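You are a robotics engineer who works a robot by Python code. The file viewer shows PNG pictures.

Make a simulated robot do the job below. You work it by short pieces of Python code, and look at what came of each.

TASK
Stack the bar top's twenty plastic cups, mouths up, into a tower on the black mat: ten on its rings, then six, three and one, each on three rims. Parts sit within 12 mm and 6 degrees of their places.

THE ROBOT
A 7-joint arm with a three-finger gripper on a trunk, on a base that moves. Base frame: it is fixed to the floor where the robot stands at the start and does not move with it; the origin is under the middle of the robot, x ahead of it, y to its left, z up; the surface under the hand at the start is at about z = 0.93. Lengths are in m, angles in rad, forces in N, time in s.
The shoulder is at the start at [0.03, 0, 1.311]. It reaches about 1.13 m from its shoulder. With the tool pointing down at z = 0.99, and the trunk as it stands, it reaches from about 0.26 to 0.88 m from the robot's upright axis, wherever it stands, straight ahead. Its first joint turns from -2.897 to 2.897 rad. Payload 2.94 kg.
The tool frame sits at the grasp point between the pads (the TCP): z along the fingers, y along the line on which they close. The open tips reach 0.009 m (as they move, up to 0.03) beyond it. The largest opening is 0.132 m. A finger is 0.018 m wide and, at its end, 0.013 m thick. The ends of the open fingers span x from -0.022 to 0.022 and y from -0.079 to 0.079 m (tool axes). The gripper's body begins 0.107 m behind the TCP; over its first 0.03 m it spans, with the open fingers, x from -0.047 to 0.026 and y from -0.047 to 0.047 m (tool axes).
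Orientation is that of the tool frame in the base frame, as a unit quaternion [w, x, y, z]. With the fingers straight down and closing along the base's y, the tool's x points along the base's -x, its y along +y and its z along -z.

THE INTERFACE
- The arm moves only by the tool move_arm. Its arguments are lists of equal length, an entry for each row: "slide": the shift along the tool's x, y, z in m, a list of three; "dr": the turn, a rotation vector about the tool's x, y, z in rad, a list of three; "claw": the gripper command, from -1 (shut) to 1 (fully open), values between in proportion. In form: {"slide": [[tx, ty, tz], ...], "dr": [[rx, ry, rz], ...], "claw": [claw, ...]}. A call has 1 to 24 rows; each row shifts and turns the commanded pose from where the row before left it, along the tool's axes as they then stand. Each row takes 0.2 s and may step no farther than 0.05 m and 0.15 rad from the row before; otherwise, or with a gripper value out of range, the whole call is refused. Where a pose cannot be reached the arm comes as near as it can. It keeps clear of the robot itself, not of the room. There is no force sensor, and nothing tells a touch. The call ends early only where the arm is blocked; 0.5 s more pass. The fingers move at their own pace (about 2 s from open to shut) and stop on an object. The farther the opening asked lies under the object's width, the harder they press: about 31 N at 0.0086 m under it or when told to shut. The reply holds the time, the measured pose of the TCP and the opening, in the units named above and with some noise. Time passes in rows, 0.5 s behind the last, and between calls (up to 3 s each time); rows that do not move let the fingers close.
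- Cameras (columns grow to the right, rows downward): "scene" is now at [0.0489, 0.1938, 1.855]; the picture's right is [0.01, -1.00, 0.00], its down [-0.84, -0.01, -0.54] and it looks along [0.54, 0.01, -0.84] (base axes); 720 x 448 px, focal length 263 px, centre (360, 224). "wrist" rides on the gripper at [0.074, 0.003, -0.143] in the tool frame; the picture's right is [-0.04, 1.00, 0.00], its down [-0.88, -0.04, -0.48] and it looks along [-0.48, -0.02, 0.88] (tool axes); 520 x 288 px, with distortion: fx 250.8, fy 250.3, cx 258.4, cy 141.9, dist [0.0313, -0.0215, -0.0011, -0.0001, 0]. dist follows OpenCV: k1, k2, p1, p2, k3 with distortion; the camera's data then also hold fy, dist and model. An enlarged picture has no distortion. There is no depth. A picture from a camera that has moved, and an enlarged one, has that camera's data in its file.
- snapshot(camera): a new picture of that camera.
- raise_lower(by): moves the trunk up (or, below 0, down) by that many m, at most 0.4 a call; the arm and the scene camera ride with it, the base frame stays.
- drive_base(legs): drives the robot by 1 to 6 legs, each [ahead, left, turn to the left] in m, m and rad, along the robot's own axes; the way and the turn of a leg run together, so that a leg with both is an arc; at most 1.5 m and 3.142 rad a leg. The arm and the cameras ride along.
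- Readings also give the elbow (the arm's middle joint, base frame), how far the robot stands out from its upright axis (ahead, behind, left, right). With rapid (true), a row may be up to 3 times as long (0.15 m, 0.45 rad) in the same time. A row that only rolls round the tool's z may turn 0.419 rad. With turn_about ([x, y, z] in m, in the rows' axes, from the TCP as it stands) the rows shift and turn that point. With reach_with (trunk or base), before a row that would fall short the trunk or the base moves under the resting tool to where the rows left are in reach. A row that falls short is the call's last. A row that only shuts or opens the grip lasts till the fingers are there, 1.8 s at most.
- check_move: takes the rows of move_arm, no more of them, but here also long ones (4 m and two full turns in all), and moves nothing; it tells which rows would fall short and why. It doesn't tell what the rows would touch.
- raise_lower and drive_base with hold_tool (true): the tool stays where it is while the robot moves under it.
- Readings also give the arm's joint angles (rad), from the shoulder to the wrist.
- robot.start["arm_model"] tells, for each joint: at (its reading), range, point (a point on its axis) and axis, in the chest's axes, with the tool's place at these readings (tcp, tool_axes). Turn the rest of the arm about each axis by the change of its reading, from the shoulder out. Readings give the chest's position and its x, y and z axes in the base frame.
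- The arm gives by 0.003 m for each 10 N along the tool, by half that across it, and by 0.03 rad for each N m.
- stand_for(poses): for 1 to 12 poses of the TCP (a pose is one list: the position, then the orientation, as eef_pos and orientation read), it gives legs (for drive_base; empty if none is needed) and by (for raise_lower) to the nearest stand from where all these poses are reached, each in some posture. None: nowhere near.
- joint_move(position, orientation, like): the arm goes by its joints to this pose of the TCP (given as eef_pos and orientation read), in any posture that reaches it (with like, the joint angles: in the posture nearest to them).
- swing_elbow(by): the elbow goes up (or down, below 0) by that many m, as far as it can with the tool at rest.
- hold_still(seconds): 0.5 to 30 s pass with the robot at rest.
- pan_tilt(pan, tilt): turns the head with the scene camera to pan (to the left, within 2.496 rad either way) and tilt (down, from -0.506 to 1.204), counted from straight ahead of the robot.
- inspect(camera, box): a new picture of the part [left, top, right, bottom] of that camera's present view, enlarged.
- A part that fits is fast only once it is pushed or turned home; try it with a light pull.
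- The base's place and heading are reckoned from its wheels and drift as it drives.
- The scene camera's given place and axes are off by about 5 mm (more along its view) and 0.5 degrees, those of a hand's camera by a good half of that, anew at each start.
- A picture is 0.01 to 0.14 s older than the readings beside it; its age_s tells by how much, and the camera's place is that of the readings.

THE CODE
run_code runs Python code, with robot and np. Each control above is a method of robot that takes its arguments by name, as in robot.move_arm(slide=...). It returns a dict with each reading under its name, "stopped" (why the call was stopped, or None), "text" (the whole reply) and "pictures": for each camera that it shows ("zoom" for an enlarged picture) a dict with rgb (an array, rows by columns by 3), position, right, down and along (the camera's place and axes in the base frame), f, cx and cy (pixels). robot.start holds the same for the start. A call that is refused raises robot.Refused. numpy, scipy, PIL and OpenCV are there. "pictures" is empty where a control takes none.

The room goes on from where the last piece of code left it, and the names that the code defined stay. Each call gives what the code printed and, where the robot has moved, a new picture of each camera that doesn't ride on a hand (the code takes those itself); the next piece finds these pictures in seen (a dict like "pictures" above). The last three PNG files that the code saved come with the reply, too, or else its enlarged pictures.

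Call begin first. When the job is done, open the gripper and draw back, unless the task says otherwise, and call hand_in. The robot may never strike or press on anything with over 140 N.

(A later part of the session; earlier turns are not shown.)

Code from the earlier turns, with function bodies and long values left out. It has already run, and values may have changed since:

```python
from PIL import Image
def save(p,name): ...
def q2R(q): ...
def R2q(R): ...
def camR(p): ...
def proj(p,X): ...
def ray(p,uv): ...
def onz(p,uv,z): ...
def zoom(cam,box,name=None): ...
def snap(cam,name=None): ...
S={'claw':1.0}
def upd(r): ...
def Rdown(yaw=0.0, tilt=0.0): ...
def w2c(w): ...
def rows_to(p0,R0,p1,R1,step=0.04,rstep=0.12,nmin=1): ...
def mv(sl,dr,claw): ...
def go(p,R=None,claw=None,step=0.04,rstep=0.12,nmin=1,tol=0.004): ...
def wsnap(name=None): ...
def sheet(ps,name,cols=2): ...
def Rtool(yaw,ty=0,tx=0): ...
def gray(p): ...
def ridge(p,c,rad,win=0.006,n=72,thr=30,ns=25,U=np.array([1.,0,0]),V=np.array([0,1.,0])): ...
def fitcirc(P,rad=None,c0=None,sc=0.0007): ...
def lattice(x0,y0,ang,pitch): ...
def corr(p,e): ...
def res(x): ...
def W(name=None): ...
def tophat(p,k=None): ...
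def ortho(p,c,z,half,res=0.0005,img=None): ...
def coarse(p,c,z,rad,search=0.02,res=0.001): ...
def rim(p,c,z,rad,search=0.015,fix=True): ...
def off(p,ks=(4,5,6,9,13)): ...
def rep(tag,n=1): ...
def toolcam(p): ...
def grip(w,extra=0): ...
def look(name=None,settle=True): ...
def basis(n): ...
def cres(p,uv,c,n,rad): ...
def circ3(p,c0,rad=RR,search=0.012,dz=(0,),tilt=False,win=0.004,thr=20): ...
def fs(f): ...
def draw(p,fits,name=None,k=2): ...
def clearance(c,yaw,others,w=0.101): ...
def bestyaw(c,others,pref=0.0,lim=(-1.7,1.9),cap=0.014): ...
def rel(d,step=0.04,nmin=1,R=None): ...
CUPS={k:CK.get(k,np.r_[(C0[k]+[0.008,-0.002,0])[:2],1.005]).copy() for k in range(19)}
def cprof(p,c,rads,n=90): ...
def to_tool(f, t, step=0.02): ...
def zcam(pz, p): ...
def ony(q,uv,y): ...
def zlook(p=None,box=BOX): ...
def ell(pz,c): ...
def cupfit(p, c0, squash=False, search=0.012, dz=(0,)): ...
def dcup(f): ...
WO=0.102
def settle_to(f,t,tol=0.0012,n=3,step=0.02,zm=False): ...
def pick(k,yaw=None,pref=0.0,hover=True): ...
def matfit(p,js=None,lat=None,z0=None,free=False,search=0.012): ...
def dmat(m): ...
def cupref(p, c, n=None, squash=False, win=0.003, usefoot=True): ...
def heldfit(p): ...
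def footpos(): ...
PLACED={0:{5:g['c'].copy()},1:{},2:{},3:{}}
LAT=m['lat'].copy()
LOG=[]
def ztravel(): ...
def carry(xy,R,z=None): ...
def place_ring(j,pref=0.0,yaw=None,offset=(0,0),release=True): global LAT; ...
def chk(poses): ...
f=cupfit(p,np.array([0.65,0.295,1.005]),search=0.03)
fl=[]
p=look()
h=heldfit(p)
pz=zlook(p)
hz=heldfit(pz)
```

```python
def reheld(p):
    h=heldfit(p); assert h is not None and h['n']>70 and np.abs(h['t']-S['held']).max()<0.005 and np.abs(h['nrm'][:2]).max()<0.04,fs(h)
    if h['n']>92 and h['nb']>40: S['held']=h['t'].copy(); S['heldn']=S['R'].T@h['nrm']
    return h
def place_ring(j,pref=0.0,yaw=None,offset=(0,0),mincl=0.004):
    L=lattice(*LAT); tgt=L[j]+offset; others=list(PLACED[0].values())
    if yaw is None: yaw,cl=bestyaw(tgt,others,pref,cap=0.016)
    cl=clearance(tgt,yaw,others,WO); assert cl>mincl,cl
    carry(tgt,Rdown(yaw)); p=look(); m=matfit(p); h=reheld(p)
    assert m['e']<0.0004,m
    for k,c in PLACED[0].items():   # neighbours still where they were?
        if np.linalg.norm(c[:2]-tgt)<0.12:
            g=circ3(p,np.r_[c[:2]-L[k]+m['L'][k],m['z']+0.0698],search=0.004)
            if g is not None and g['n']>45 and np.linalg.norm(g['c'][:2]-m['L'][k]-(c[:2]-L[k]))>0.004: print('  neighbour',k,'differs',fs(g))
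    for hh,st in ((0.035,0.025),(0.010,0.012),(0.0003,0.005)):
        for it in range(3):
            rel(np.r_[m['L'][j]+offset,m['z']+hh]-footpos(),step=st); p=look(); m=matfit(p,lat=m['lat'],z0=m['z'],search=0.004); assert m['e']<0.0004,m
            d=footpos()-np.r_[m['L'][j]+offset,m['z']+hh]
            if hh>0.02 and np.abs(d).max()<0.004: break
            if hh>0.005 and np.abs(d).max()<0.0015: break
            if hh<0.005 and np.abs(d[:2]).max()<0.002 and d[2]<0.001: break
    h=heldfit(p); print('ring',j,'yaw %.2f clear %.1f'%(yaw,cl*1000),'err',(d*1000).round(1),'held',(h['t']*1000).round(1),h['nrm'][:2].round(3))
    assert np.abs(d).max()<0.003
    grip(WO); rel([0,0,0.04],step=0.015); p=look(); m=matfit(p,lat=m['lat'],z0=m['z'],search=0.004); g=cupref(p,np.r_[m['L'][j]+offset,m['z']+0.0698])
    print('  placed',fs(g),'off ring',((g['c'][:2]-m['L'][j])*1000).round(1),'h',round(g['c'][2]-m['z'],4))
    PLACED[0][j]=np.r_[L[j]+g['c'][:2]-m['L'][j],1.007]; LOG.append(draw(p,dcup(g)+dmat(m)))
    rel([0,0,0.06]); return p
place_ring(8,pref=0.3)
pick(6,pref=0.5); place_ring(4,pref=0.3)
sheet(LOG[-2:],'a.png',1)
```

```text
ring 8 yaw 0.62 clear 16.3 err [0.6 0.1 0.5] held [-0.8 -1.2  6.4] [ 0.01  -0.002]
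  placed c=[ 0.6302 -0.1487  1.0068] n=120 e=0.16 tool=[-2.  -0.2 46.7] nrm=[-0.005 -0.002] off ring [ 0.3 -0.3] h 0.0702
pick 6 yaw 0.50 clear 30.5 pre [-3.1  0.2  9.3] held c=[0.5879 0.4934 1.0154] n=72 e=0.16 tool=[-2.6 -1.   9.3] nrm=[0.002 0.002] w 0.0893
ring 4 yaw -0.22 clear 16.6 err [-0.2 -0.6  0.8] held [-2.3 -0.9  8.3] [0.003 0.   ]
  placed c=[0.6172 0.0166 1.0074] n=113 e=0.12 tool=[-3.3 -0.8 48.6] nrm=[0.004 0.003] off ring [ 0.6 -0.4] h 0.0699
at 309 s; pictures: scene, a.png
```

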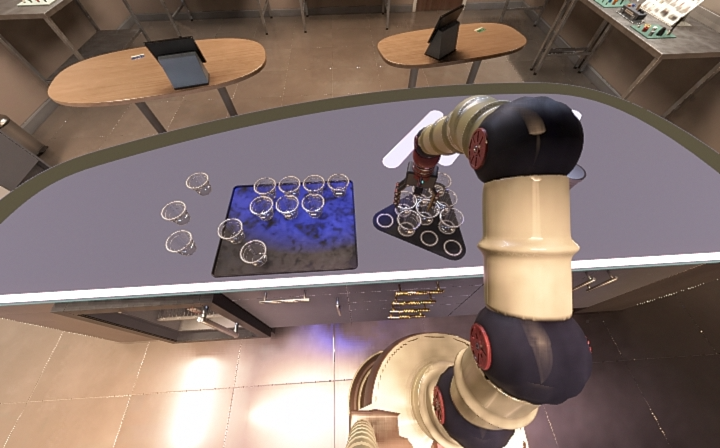

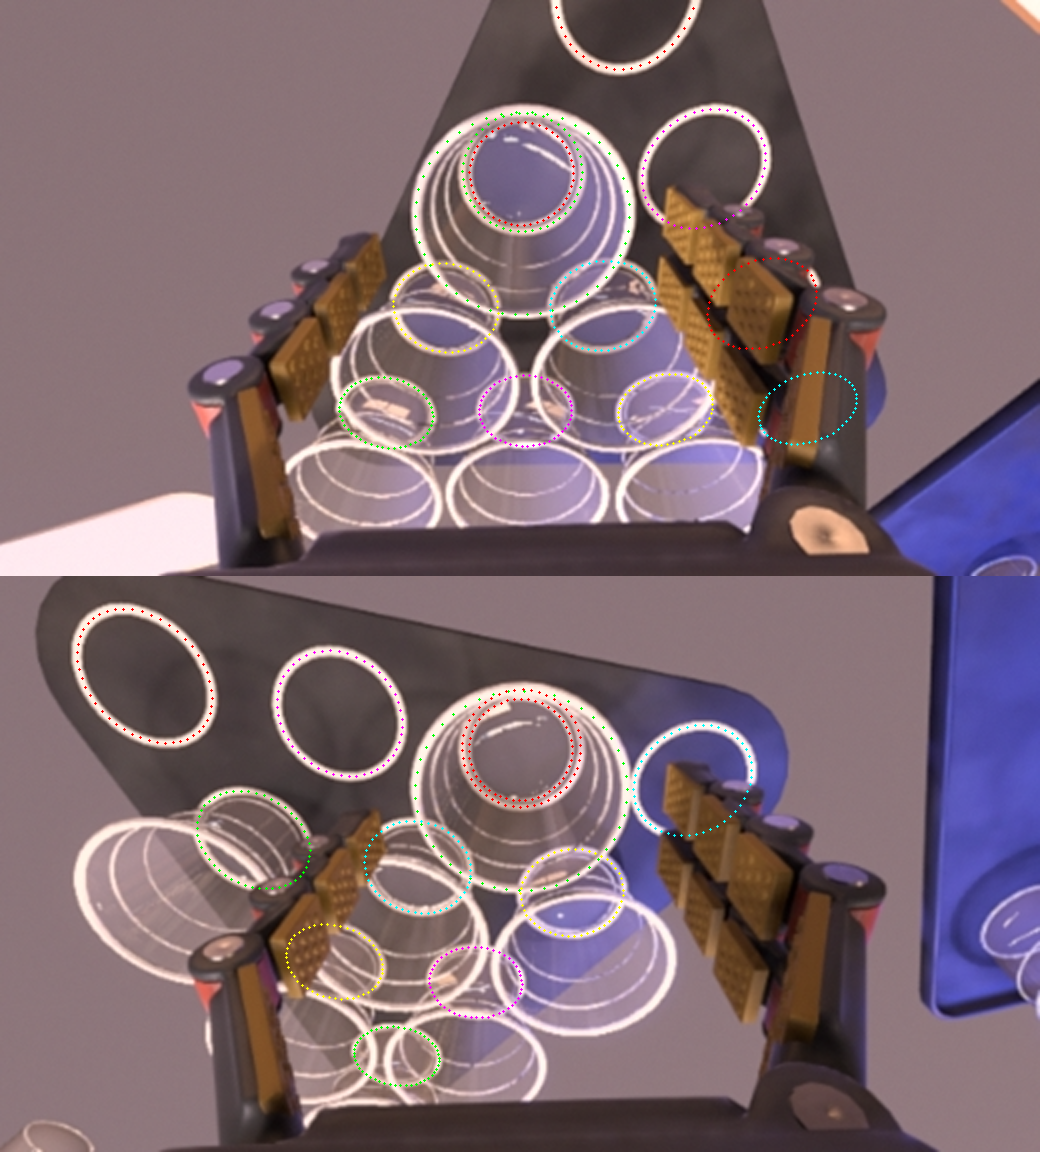

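```python
L=lattice(*LAT); oth=list(PLACED[0].values())
for d in (0.010,0.013,0.016,0.019,0.022):
    best=max(((clearance(L[7]+d*np.array([np.cos(a),np.sin(a)]),y,oth,WO),np.degrees(a),y,min(np.linalg.norm(L[7]+d*np.array([np.cos(a),np.sin(a)])-o[:2]) for o in oth)) for a in np.radians(np.arange(165,210,5)) for y in np.arange(-0.4,0.6,0.02)))
    print(d,np.round(best,4))
```

```text
0.01 [4.00e-04 1.70e+02 2.20e-01 9.78e-02]
0.013 [3.100e-03 1.850e+02 2.000e-01 1.018e-01]
0.016 [6.000e-03 1.850e+02 2.000e-01 1.036e-01]
0.019 [8.900e-03 1.850e+02 2.000e-01 1.055e-01]
0.022 [1.170e-02 1.750e+02 2.200e-01 1.043e-01]
at 309 s; pictures: none, as the robot has not moved
```

```python
OFF7=0.017*np.array([np.cos(np.radians(185)),np.sin(np.radians(185))])
pick(3,pref=0.4); place_ring(7,yaw=0.2,offset=OFF7)
Image.fromarray(LOG[-1]).save('a.png')
```

```text
pick 3 yaw 0.40 clear 58.8 pre [-3.3 -0.7 10.1] held c=[0.4756 0.5923 1.0164] n=101 e=0.12 tool=[-2.7 -0.9 10.1] nrm=[0.001 0.001] w 0.0893
ring 7 yaw 0.20 clear 7.0 err [-0.2 -0.1  0.6] held [-2.4 -1.3  8.9] [ 0.002 -0.002]
  placed c=[ 0.56   -0.0702  1.0069] n=120 e=0.16 tool=[-2.4 -0.9 47.1] nrm=[ 0.002 -0.002] off ring [-16.4  -1.2] h 0.0701
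at 339 s; pictures: scene, a.png
```

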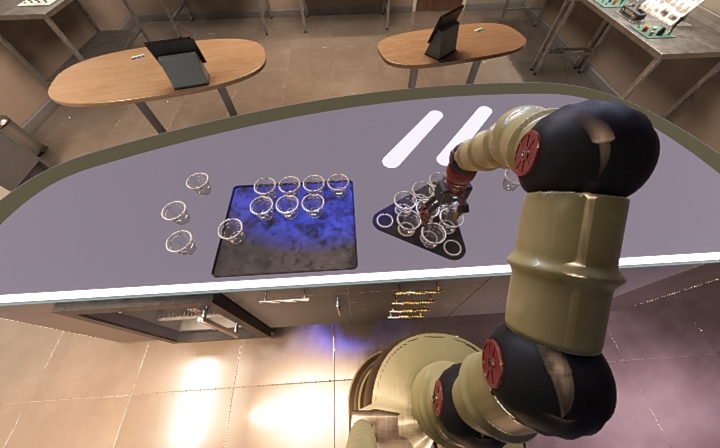

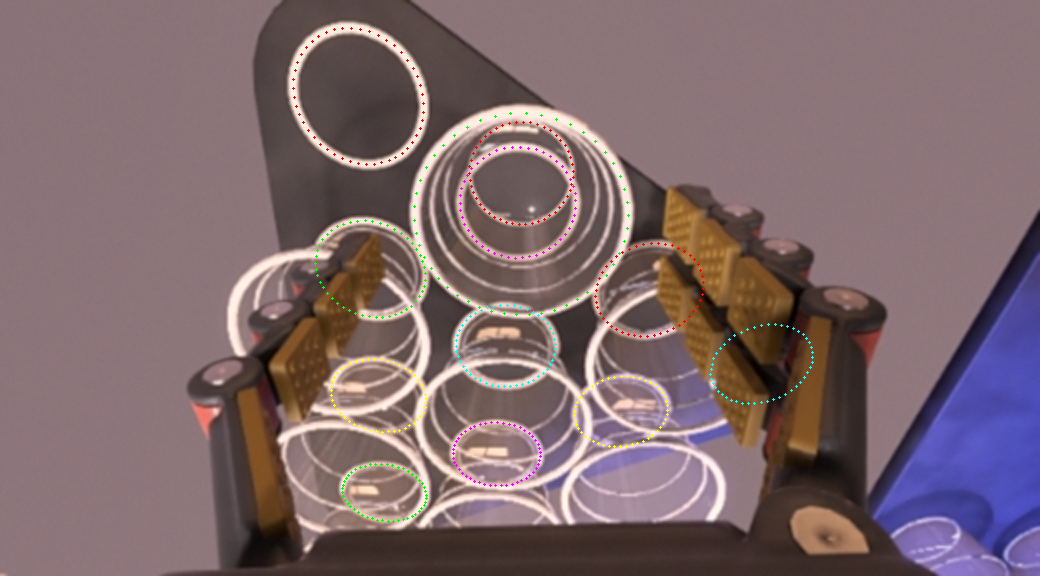

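```python
grip(0.004); yw=np.radians(4.5-90)
go([*PLACED[0][7][:2],1.09],Rdown(yw),tol=0.01)
p=look(); m=matfit(p); g=cupref(p,np.r_[m['L'][7]+OFF7,m['z']+0.0698]); print(fs(g),m['e'],((g['c'][:2]-m['L'][7])*1000).round(1))
for tz in (0.035,0.005,-0.02):
    to_tool(g,[-0.0025,0.001,tz],step=0.012); p=look(); m=matfit(p,lat=m['lat'],z0=m['z'],search=0.004); g=cupref(p,g['c']); print(fs(g),round(m['e'],5),((g['c'][:2]-m['L'][7])*1000).round(1))
draw(p,dcup(g)+dmat(m),'a.png')
```

```text
c=[ 0.5559 -0.0728  1.0078] n=87 e=0.13 tool=[ 0.8 -5.3 85.6] nrm=[0.008 0.   ] 0.00021735261157056462 [-16.6  -1.8]
c=[ 0.556  -0.0716  1.0079] n=85 e=0.15 tool=[-2.4  1.3 33.7] nrm=[ 0.001 -0.002] 0.00025 [-16.8  -1.5]
c=[ 0.5556 -0.0726  1.0077] n=74 e=0.15 tool=[-2.7  1.1  4.7] nrm=[ 0.001 -0.001] 0.00021 [-16.9  -1.4]
c=[ 0.5554 -0.072   1.0078] n=73 e=0.20 tool=[ -2.6   0.6 -19.6] nrm=[ 0.003 -0.009] 0.00019 [-16.9  -1.3]
at 350 s; pictures: scene, a.png
```

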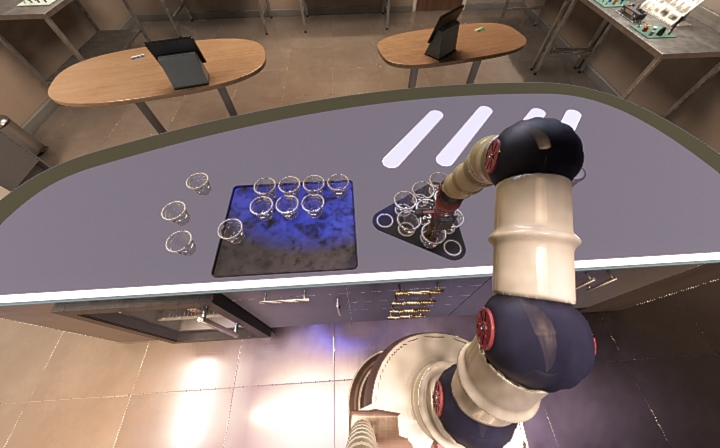

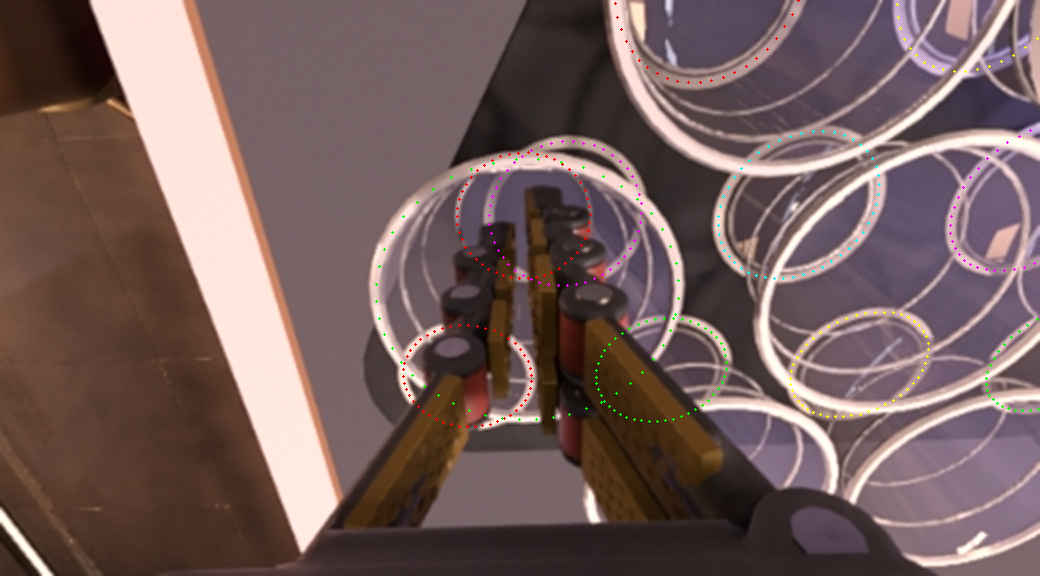

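```python
print(S['r']['grip_width'])
u=np.array([np.cos(np.radians(4.5)),np.sin(np.radians(4.5))])
for i in range(10):
    e=m['L'][7]-g['c'][:2]; rem=e@u
    if rem<0.0009: break
    st=min(0.004,rem); c_old=g['c'].copy()
    rel(np.r_[u*st,0],nmin=2); p=look(); m=matfit(p,lat=m['lat'],z0=m['z'],search=0.002)
    g=circ3(p,c_old+np.r_[u*st/2,0],search=0.004); g=cupref(p,g['c'])
    print(i,fs(g),((g['c'][:2]-m['L'][7])*1000).round(1))
    assert np.abs(g['nrm'][:2]).max()<0.05
draw(p,dcup(g)+dmat(m),'a.png')
```

```text
0.0038
0 c=[ 0.5558 -0.0726  1.0074] n=71 e=0.17 tool=[ -3.1  -3.3 -19.4] nrm=[ 0.005 -0.003] [-16.8  -1.4]
1 c=[ 0.5574 -0.0717  1.0086] n=79 e=0.15 tool=[ -2.8  -5.9 -20.4] nrm=[ 0.013 -0.004] [-15.6  -0.8]
2 c=[ 0.563  -0.0726  1.0099] n=84 e=0.16 tool=[ -3.8  -4.5 -21. ] nrm=[ 0.048 -0.029] [-10.5  -1.6]
3 c=[ 0.5671 -0.0712  1.01  ] n=30 e=0.98 tool=[ -3.8  -2.4 -20.3] nrm=[ 0. -0.] [-5.3 -0.6]
4 c=[ 0.576  -0.0756  1.0097] n=11 e=1.46 tool=[ -8.    0.8 -20.6] nrm=[0. 0.] [ 2.7 -4.5]
at 357 s; pictures: scene, a.png
```

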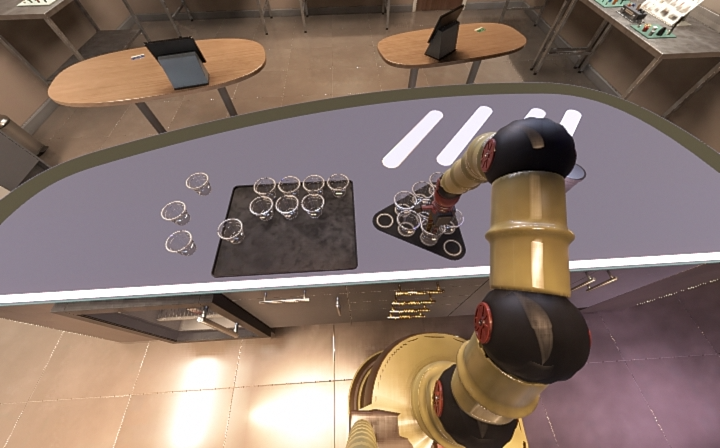

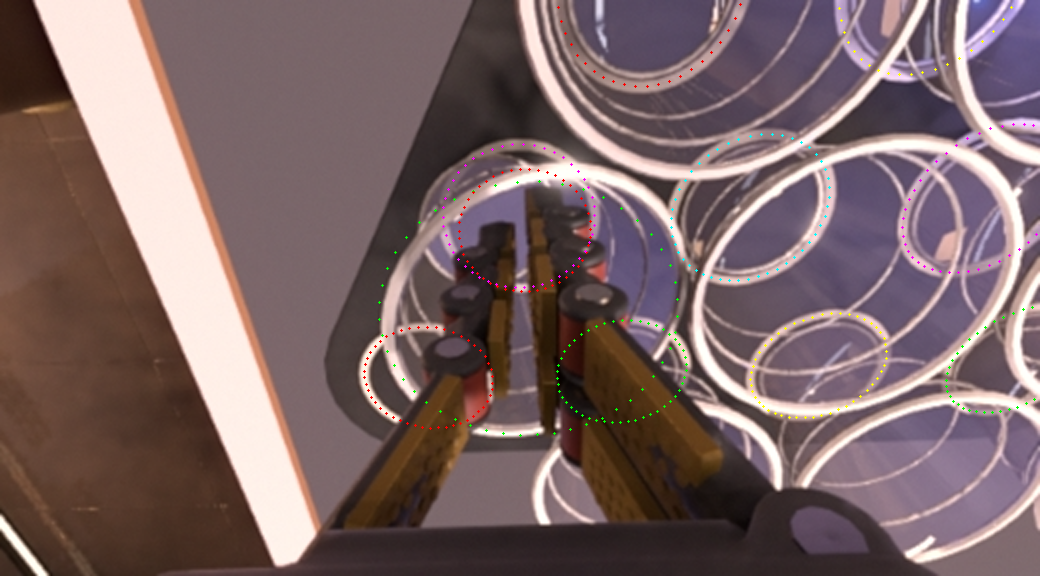

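```python
ims=[]
pz=zlook(); ims.append(draw(pz,[]))
rel(np.r_[-u*0.006,0],nmin=6); pz=zlook(); ims.append(draw(pz,[]))
rel(np.r_[-u*0.006,0],nmin=6); p=look(); m=matfit(p,lat=m['lat'],z0=m['z'],search=0.002)
g=cupfit(p,np.r_[m['L'][7]-0.01*u,m['z']+0.07],search=0.012); print(fs(g),((g['c'][:2]-m['L'][7])*1000).round(1))
ims.append(draw(p,dcup(g)+dmat(m))); sheet(ims,'a.png',1)
```

```text
c=[ 0.5624 -0.0691  1.0077] n=38 e=0.66 tool=[  0.1   0.6 -18.7] nrm=[-0.079 -0.   ] [-9.7  2.2]
at 361 s; pictures: scene, a.png
```

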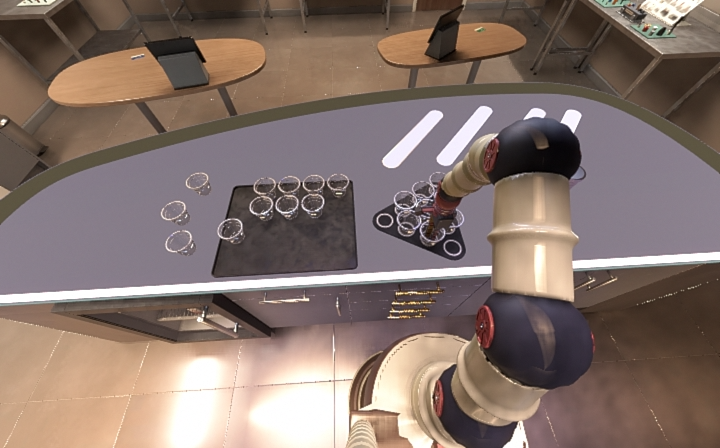

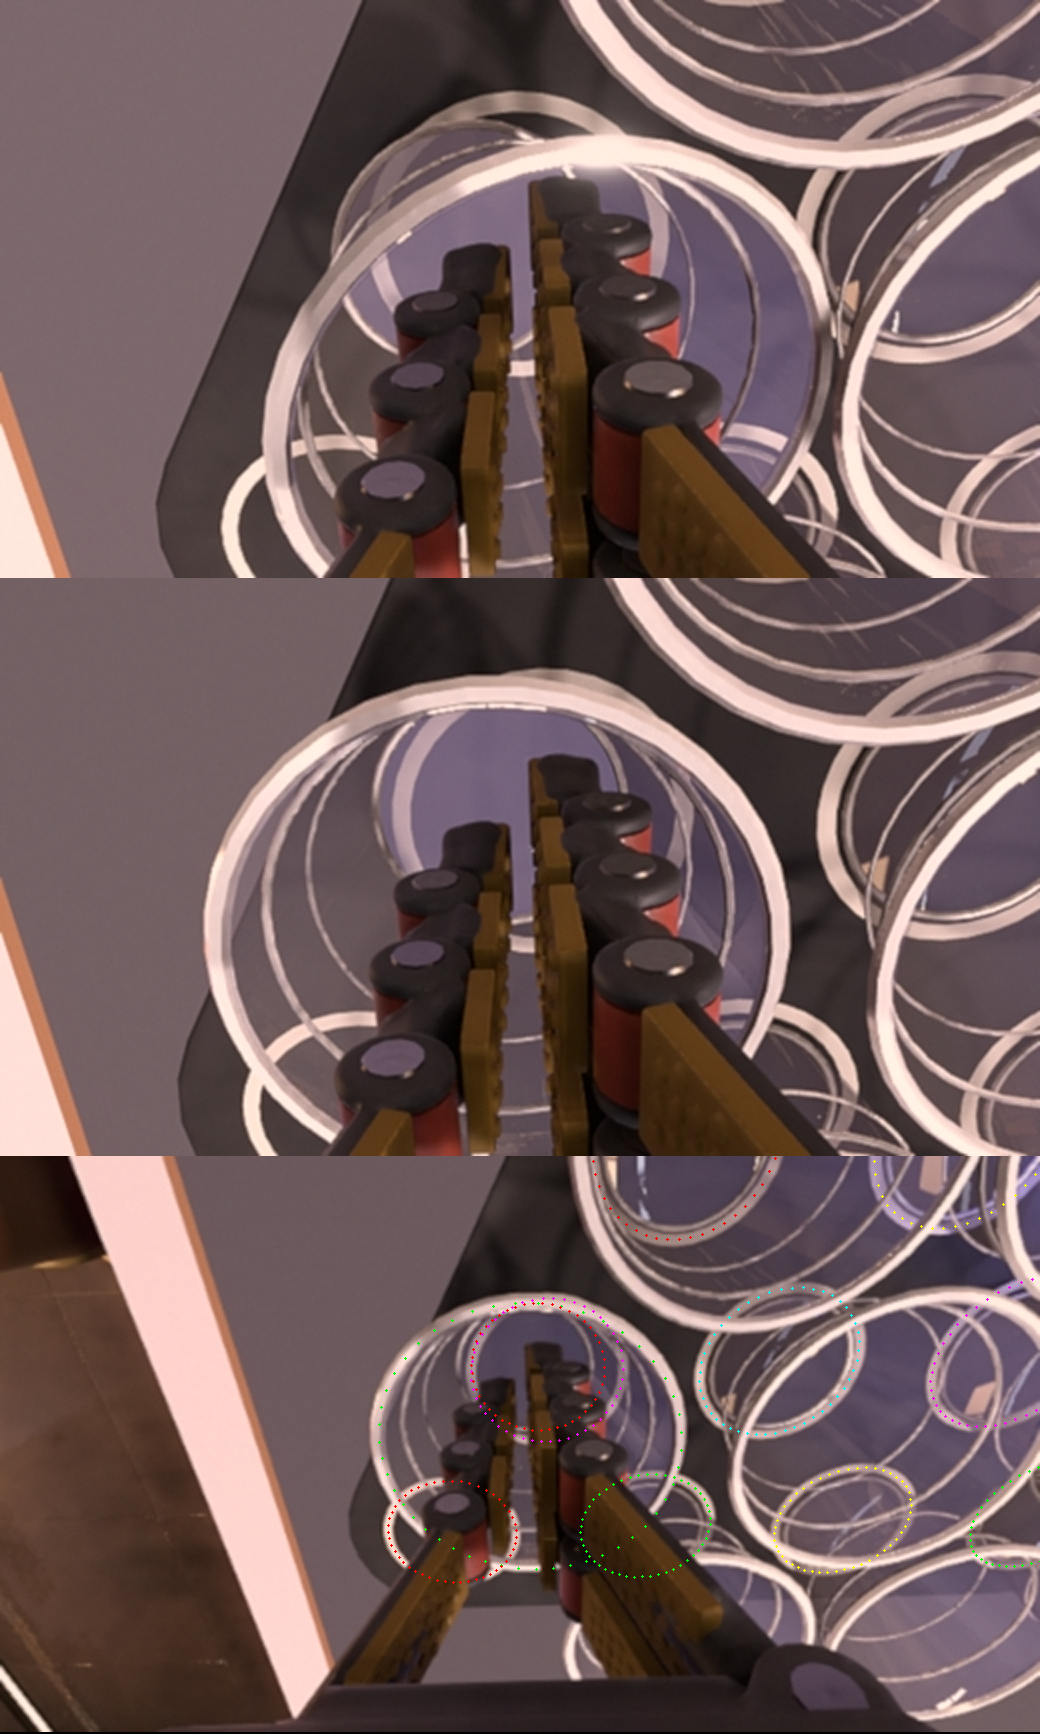

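```python
def cup7(p,m,c):
    best=None
    for dx in (-0.003,0,0.003):
        g=cupref(p,c+np.r_[u*dx,0])
        if g is not None and (best is None or g['n']+g['nb']>best['n']+best['nb']): best=g
    return best
g=cup7(p,m,np.r_[m['L'][7]-0.009*u,m['z']+0.07]); print(fs(g),g['nb'],((g['c'][:2]-m['L'][7])*1000).round(1))
to_tool(g,[-0.0025,0.004,-0.020],step=0.004); p=look(); m=matfit(p,lat=m['lat'],z0=m['z'],search=0.002); g=cup7(p,m,g['c']); print(fs(g),g['nb'],((g['c'][:2]-m['L'][7])*1000).round(1))
to_tool(g,[-0.0025,0.004,-0.033],step=0.004); p=look(); m=matfit(p,lat=m['lat'],z0=m['z'],search=0.002); g=cup7(p,m,g['c']); print(fs(g),g['nb'],((g['c'][:2]-m['L'][7])*1000).round(1))
draw(p,dcup(g)+dmat(m),'a.png')
```

```text
c=[ 0.5628 -0.0686  1.008 ] n=82 e=0.13 tool=[  0.5   1.  -19. ] nrm=[0.    0.002] 38 [-9.4  2.7]
c=[ 0.5631 -0.0682  1.0083] n=80 e=0.15 tool=[ -2.4   4.5 -20.5] nrm=[0.001 0.   ] 31 [-9.3  2.6]
c=[ 0.5627 -0.0685  1.0076] n=85 e=0.19 tool=[ -3.3   3.8 -32.5] nrm=[ 0.001 -0.006] 22 [-9.5  2.6]
at 364 s; pictures: scene, a.png
```

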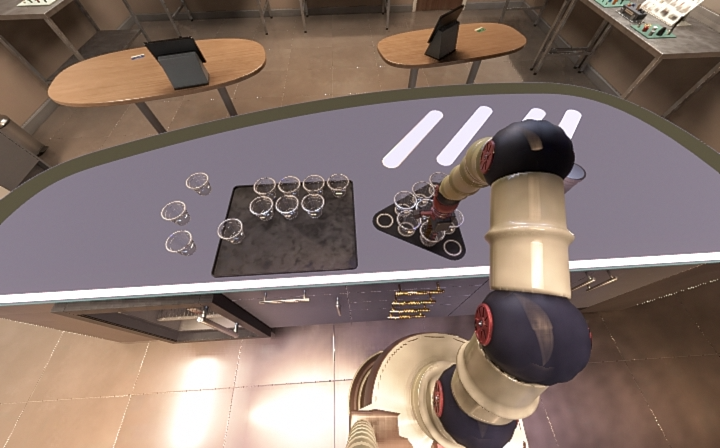

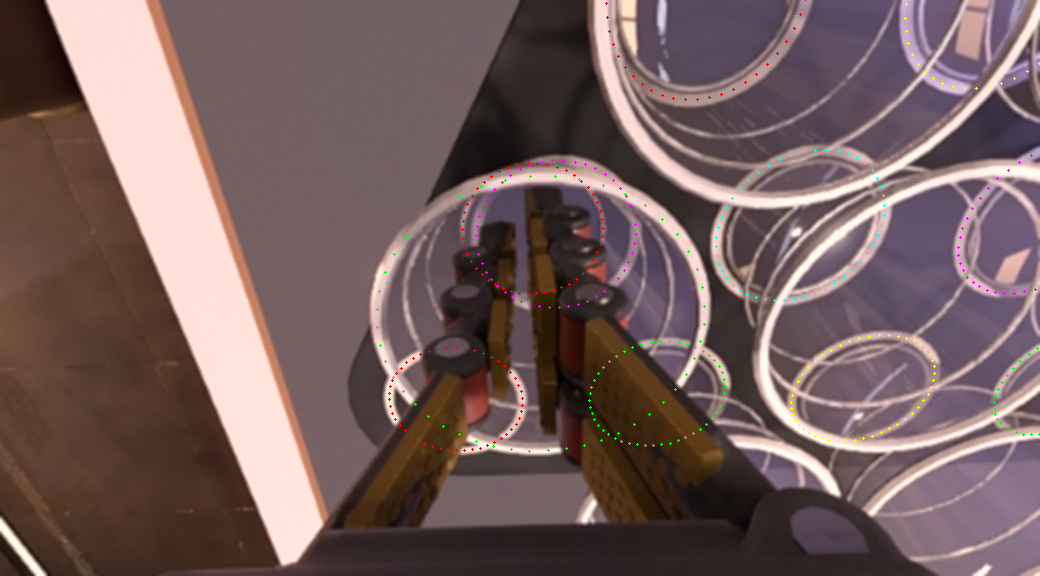

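```python
for i in range(10):
    e=m['L'][7]-g['c'][:2]
    if e@u<0.001: break
    d=e/np.linalg.norm(e)*min(0.0025,np.linalg.norm(e))
    rel(np.r_[d,0],nmin=2); p=look(); m=matfit(p,lat=m['lat'],z0=m['z'],search=0.002)
    g=cup7(p,m,g['c']); print(i,fs(g),g['nb'],((g['c'][:2]-m['L'][7])*1000).round(1),'h',round(g['c'][2]-m['z'],4))
    if np.abs(g['nrm'][:2]).max()>0.035 or g['n']<60: print('lean'); break
draw(p,dcup(g)+dmat(m),'a.png')
```

```text
0 c=[ 0.5632 -0.0691  1.0078] n=86 e=0.19 tool=[ -2.9   1.  -32.6] nrm=[ 0.001 -0.003] 26 [-9.5  2.6] h 0.0718
1 c=[ 0.5638 -0.0678  1.0074] n=81 e=0.17 tool=[ -1.4  -1.2 -31.7] nrm=[ 0.001 -0.   ] 25 [-9.4  2.6] h 0.072
2 c=[ 0.565  -0.0695  1.0077] n=86 e=0.15 tool=[ -2.   -2.3 -32.2] nrm=[0.003 0.   ] 19 [-8.3  1.4] h 0.0718
3 c=[ 0.5656 -0.0712  1.0077] n=83 e=0.16 tool=[ -2.7  -3.7 -31.8] nrm=[ 0.001 -0.003] 13 [-7.  -0.2] h 0.0719
4 c=[ 0.5694 -0.0714  1.0078] n=88 e=0.15 tool=[ -2.8  -3.4 -32.1] nrm=[ 0.002 -0.001] 11 [-4.  -0.3] h 0.0719
5 c=[ 0.5711 -0.0713  1.0074] n=85 e=0.17 tool=[ -2.7  -3.6 -32.9] nrm=[ 0.001 -0.001] 14 [-2.   0.4] h 0.0719
6 c=[ 0.5733 -0.0714  1.0087] n=89 e=0.17 tool=[ -2.7  -3.6 -32.9] nrm=[ 0.001 -0.004] 12 [ 0.1 -0.3] h 0.0719
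at 372 s; pictures: scene, a.png
```

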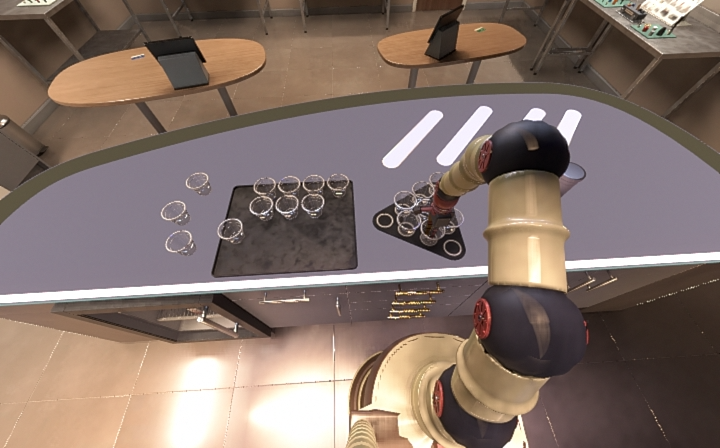

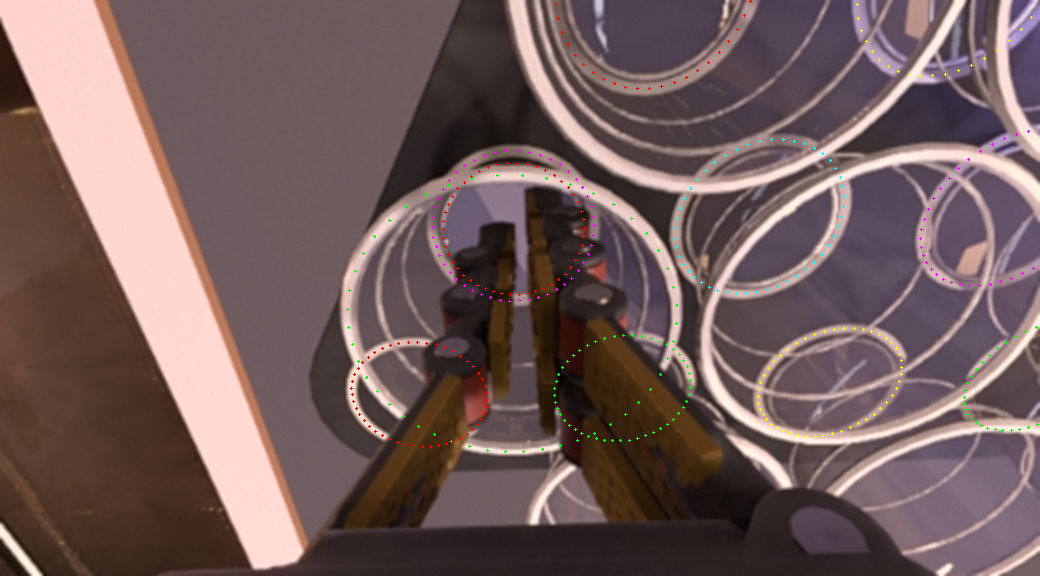

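```python
rel(np.r_[-u*0.005,0],nmin=3); rel([0,0,0.03],step=0.01); rel([0,0,0.09],step=0.03)
grip(0.132); go([0.64,-0.06,1.15],Rtool(0,0.2),tol=0.01)
p=look(); m=matfit(p); print(m['lat'],m['z'],m['e']); fl=[]
for j in PLACED[0]:
    g=circ3(p,np.r_[m['L'][j],m['z']+0.0698],search=0.006); fl.append(g); print(j,((g['c'][:2]-m['L'][j])*1000).round(1),round(g['c'][2]-m['z'],4),g['n'])
PLACED[0][7]=np.r_[lattice(*LAT)[7],1.007]
draw(p,fl,'a.png')
```

```text
[ 0.67015332 -0.06028956 -0.95588259  0.09479394] 0.9378706841476105 0.0002423333897628029
5 [0.5 0.1] 0.07 117
2 [ 0.4 -0.8] 0.0688 118
6 [ 1.5 -1.2] 0.0689 117
3 [-1.6  0.3] 0.069 114
1 [ 0.1 -1.2] 0.0696 92
8 [ 0.4 -1.2] 0.0691 118
4 [ 0.  -1.1] 0.0708 114
7 [ 0.8 -0.8] 0.0704 108
at 382 s; pictures: scene, a.png
```

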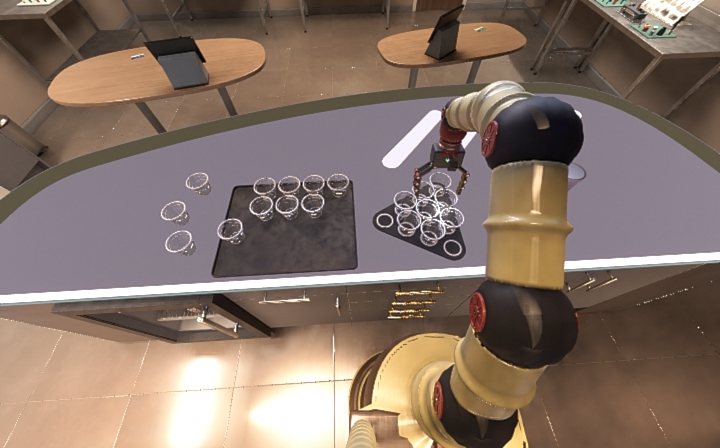

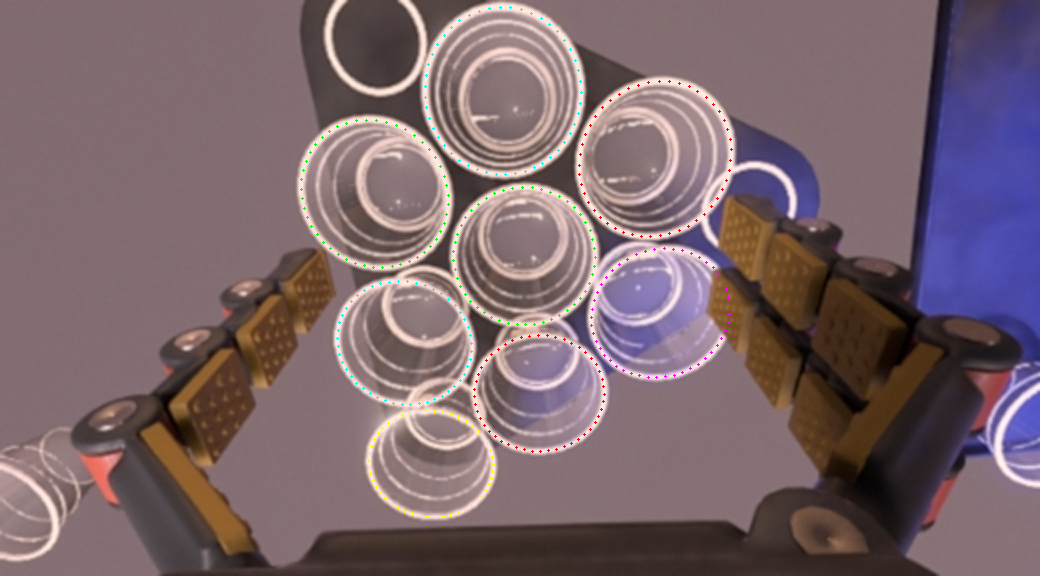

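```python
pick(9,pref=0.6)
pz=zoom('scene',[480,140,610,220],'b.png')
place_ring(9,pref=0.3)
Image.fromarray(LOG[-1]).save('a.png'); PZ19=pz
```

```text
pick 9 yaw 0.94 clear 14.0 pre [-1.7 -1.4  9.3] held c=[0.7002 0.401  1.0149] n=87 e=0.14 tool=[-0.9 -1.9  8.5] nrm=[ 0.012 -0.006] w 0.0893
ring 9 yaw 0.64 clear 16.3 err [-0.   0.  -0.1] held [ 0.3 -1.4  5.2] [-0.002 -0.001]
  placed c=[ 0.5356 -0.1546  1.0071] n=118 e=0.14 tool=[-1.  -1.1 46.4] nrm=[ 0.001 -0.003] off ring [ 0.3 -0. ] h 0.0709
at 410 s; pictures: scene, b.png, a.png
```

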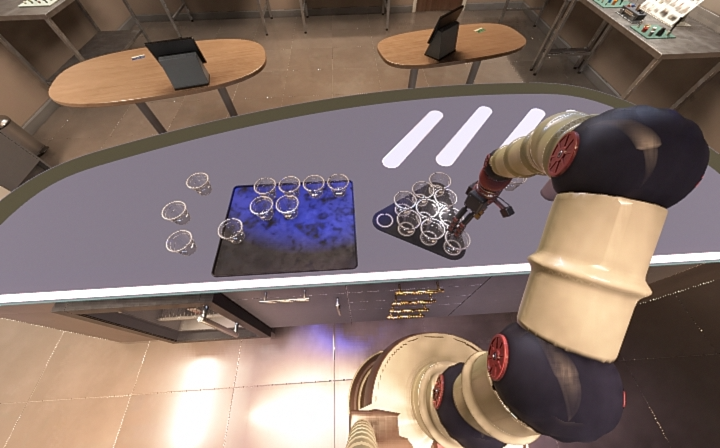

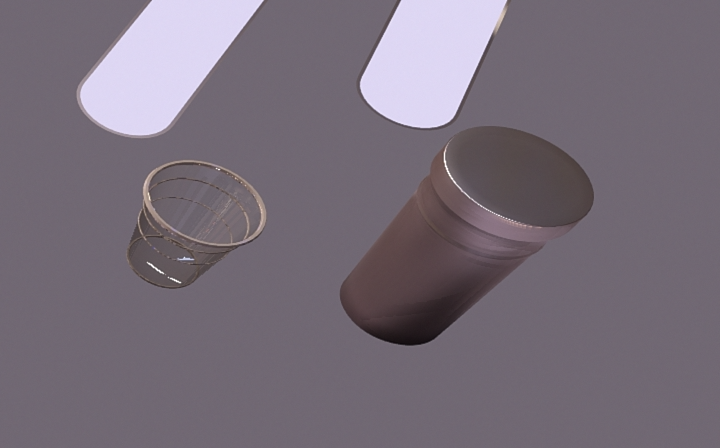

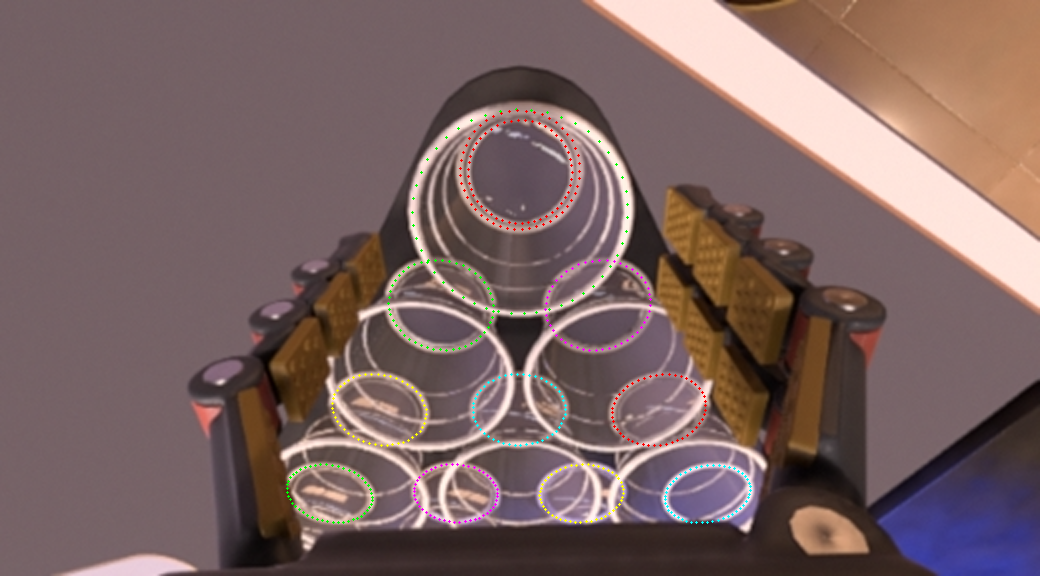

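```python
c19=onz(PZ19,[[204,203]],1.002)[0]; print(c19, onz(PZ19,[[386,308]],0.93), [onz(PZ19,[[518,178]],z)[0].round(3) for z in (1.05,1.08,1.11,1.14)])
CUPS[19]=c19+[0.0,0.008,0]
go([0.60,-0.1,1.22],Rdown(0),tol=0.01)
r=robot.drive_base(legs=[[0.06,-0.2,0]]); upd(r); print(r['text'])
```

```text
[ 0.85838593 -0.477177    1.002     ] [[ 0.81386245 -0.64740663  0.93      ]] [array([ 0.843, -0.684,  1.05 ]), array([ 0.814, -0.651,  1.08 ]), array([ 0.784, -0.619,  1.11 ]), array([ 0.755, -0.586,  1.14 ])]
t: 414.1
eef_pos: [0.6623, -0.2943, 1.2197]
orientation: [0.001, -0.002, 1.0, 0.002]
grip_width: 0.1018
joint angles: [0.175, 0.175, 0.466, 1.522, 0.003, 0.976, -0.175]
elbow: [0.2932, -0.234, 1.6875]
trunk travel left (down, up): [-0.376, 0.164]
robot x, y, heading: [0.0609, -0.2004, -0.001]
stands out: [0.656, 0.293, 0.27, 0.27]
chest position: [0.0662, -0.1988, 1.3105]
chest axes: [[1.0, 0.0048, -0.005], [-0.0048, 1.0, 0.0006], [0.005, -0.0006, 1.0]]
head pan, tilt: [0.014, 0.995]
at 414 s; pictures: scene
```

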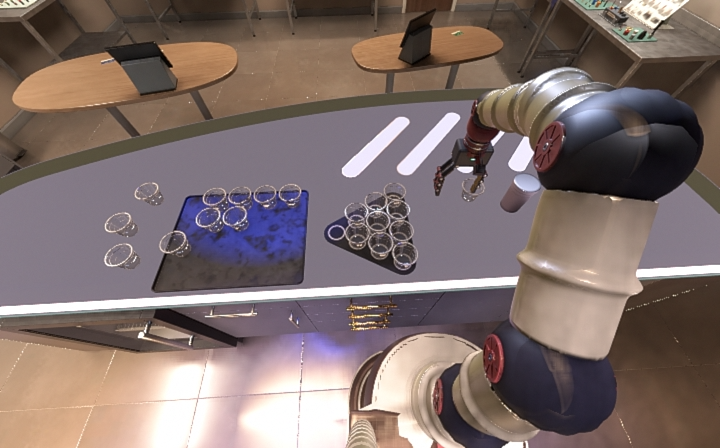

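```python
print(chk([([*CUPS[19][:2],1.15],Rdown(0)),([*CUPS[19][:2],1.01],Rdown(0))]))
go([0.80,-0.45,1.16],Rdown(0),tol=0.01); p=look(); f=circ3(p,CUPS[19],search=0.03); print(fs(f)); draw(p,[f],'b.png'); CUPS[19]=f['c'].copy()
pick(19,yaw=0.0)
rel([0,0,0.11],step=0.025)
go([0.68,-0.06,1.15],Rdown(0.0),step=0.03,tol=0.01); p=look(); m=matfit(p,search=0.02); print(m['lat'],LAT,m['z'],m['e'],m['n']); draw(p,dmat(m),'a.png')
```

```text
every row is in reach
c=[ 0.8541 -0.4647  1.0006] n=115 e=0.11 tool=[-54.7 -16.3 156.7] nrm=[0. 0.]
pick 19 yaw 0.00 clear 662.9 pre [-2.6 -0.8 11.4] held c=[ 0.855  -0.4665  1.0109] n=105 e=0.12 tool=[-2.6 -0.9 11.2] nrm=[-0.     0.003] w 0.0892
[ 0.66984264 -0.06116028 -0.95578854  0.09479394] [ 0.67143954 -0.06209681 -0.95524608  0.09479394] 0.9382240160986826 0.0001593606671746366 [(0, 67), (1, 14), (2, 32), (3, 28), (4, 19), (5, 14), (6, 38), (8, 46)]
at 433 s; pictures: scene, b.png, a.png
```

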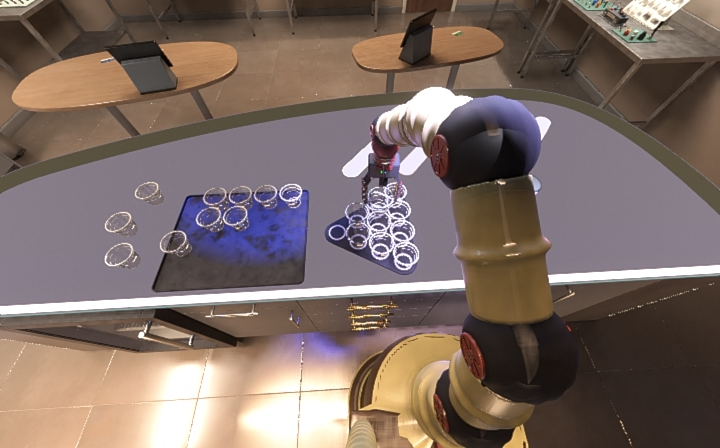

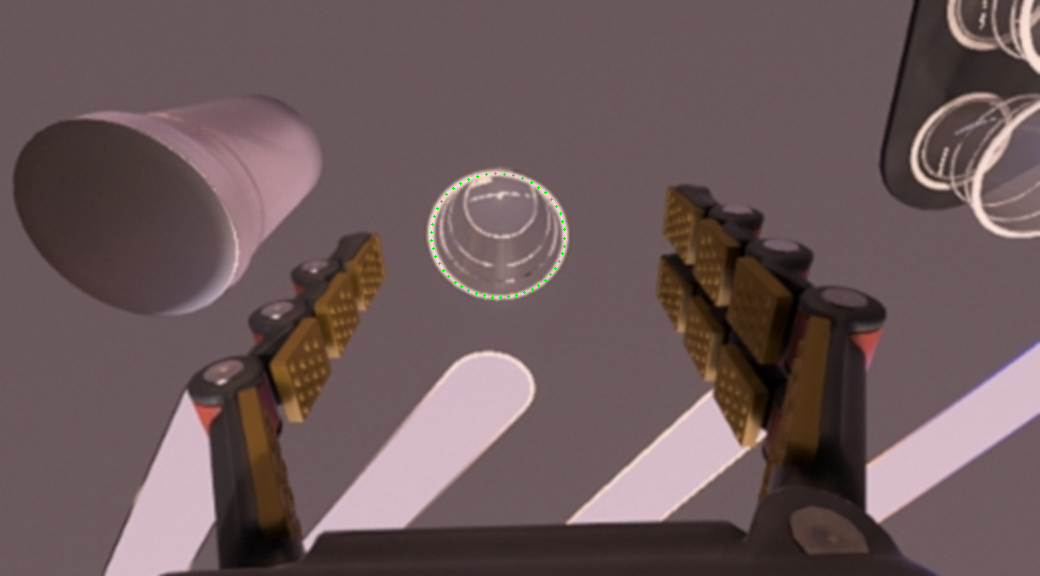

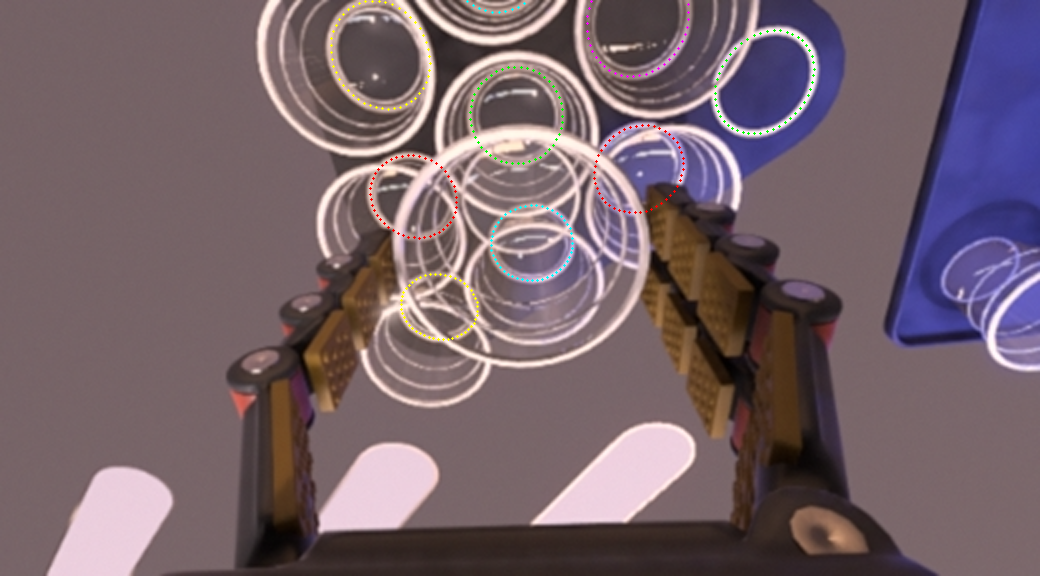

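```python
place_ring(0,pref=0.3); Image.fromarray(LOG[-1]).save('b.png')
go([0.62,-0.1,1.2],Rdown(0),tol=0.01)
r=robot.drive_base(legs=[[-0.03,0.42,0]]); upd(r); print(r['robot x, y, heading'],r['stopped'])
go([0.62,-0.04,1.18],Rtool(-0.1,0.15),tol=0.01)
p=look(); m=matfit(p,search=0.02); print(m['lat'],LAT,m['z'],m['e']); fl=[]
for j in PLACED[0]:
    g=circ3(p,np.r_[m['L'][j],m['z']+0.0698],search=0.006); fl.append(g); print(j,((g['c'][:2]-m['L'][j])*1000).round(1),round(g['c'][2],4),g['n'])
draw(p,fl,'a.png')
```

```text
Traceback (most recent call last):
  File "code47", line 2, in <module>
    place_ring(0,pref=0.3); Image.fromarray(LOG[-1]).save('b.png')
    ~~~~~~~~~~^^^^^^^^^^^^
  File "code35", line 18, in place_ring
    rel(np.r_[m['L'][j]+offset,m['z']+hh]-footpos(),step=st); p=look(); m=matfit(p,lat=m['lat'],z0=m['z'],search=0.004); assert m['e']<0.0004,m
                                                                                                                                ^^^^^^^^^^^^^
AssertionError: {'lat': array([ 0.67440954, -0.05597315, -0.9510045 ,  0.09479394]), 'z': np.float64(0.9363447996352029), 'L': array([[ 0.65864015,  0.10745573],
       [ 0.7137027 ,  0.03029353],
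       [ 0.76876525, -0.04686868],
       [ 0.8238278 , -0.12403089],
       [ 0.61934699,  0.02118906],
       [ 0.67440954, -0.05597315],
       [ 0.72947209, -0.13313536],
       [ 0.58005383, -0.06507761],
       [ 0.63511638, -0.14223982],
       [ 0.54076067, -0.15134428]]), 'n': [(0, 55), (1, 25), (4, 17)], 'e': 0.00045629265639144637}
at 441 s; pictures: scene
```

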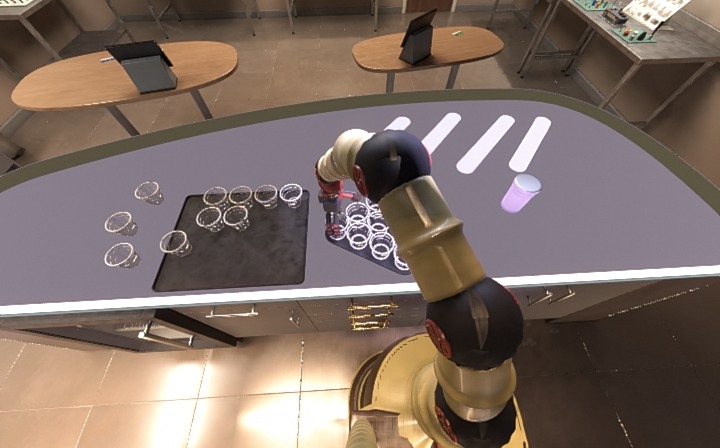

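```python
p=look(); pz=zlook(p); print(S['p'],footpos(),fs(heldfit(p)))
m=matfit(p,search=0.008); print(m)
nb=[circ3(p,np.r_[m['L'][j],m['z']+0.0698],search=0.006) for j in (1,4)]; print([fs(g) for g in nb])
sheet([draw(p,dmat(m)),draw(pz,[])],'a.png',1)
```

```text
[0.65584364 0.10234722 1.02986792] [0.65733166 0.10542808 0.94833592] c=[0.6574 0.1043 1.018 ] n=105 e=0.11 tool=[-2.1 -1.3 11.8] nrm=[ 0.001 -0.015]
{'lat': array([ 0.67504101, -0.05594229, -0.94933697,  0.09479394]), 'z': np.float64(0.9351188128776305), 'L': array([[ 0.65899912,  0.10746007],
       [ 0.71419026,  0.03038979],
       [ 0.76938141, -0.04668049],
       [ 0.82457255, -0.12375078],
       [ 0.61984987,  0.021128  ],
       [ 0.67504101, -0.05594229],
       [ 0.73023216, -0.13301257],
       [ 0.58070062, -0.06520408],
       [ 0.63589176, -0.14227436],
       [ 0.54155137, -0.15153615]]), 'n': [(0, 56), (1, 26), (4, 20)], 'e': 0.0005456695878563741}
['c=[0.7122 0.0295 1.0081] n=68 e=0.06 tool=[ 66.4 -63.8  21.8] nrm=[0. 0.]', 'c=[0.6185 0.0208 1.0089] n=49 e=0.04 tool=[85.2 28.4 20.8] nrm=[0. 0.]']
at 441 s; pictures: scene, a.png
```

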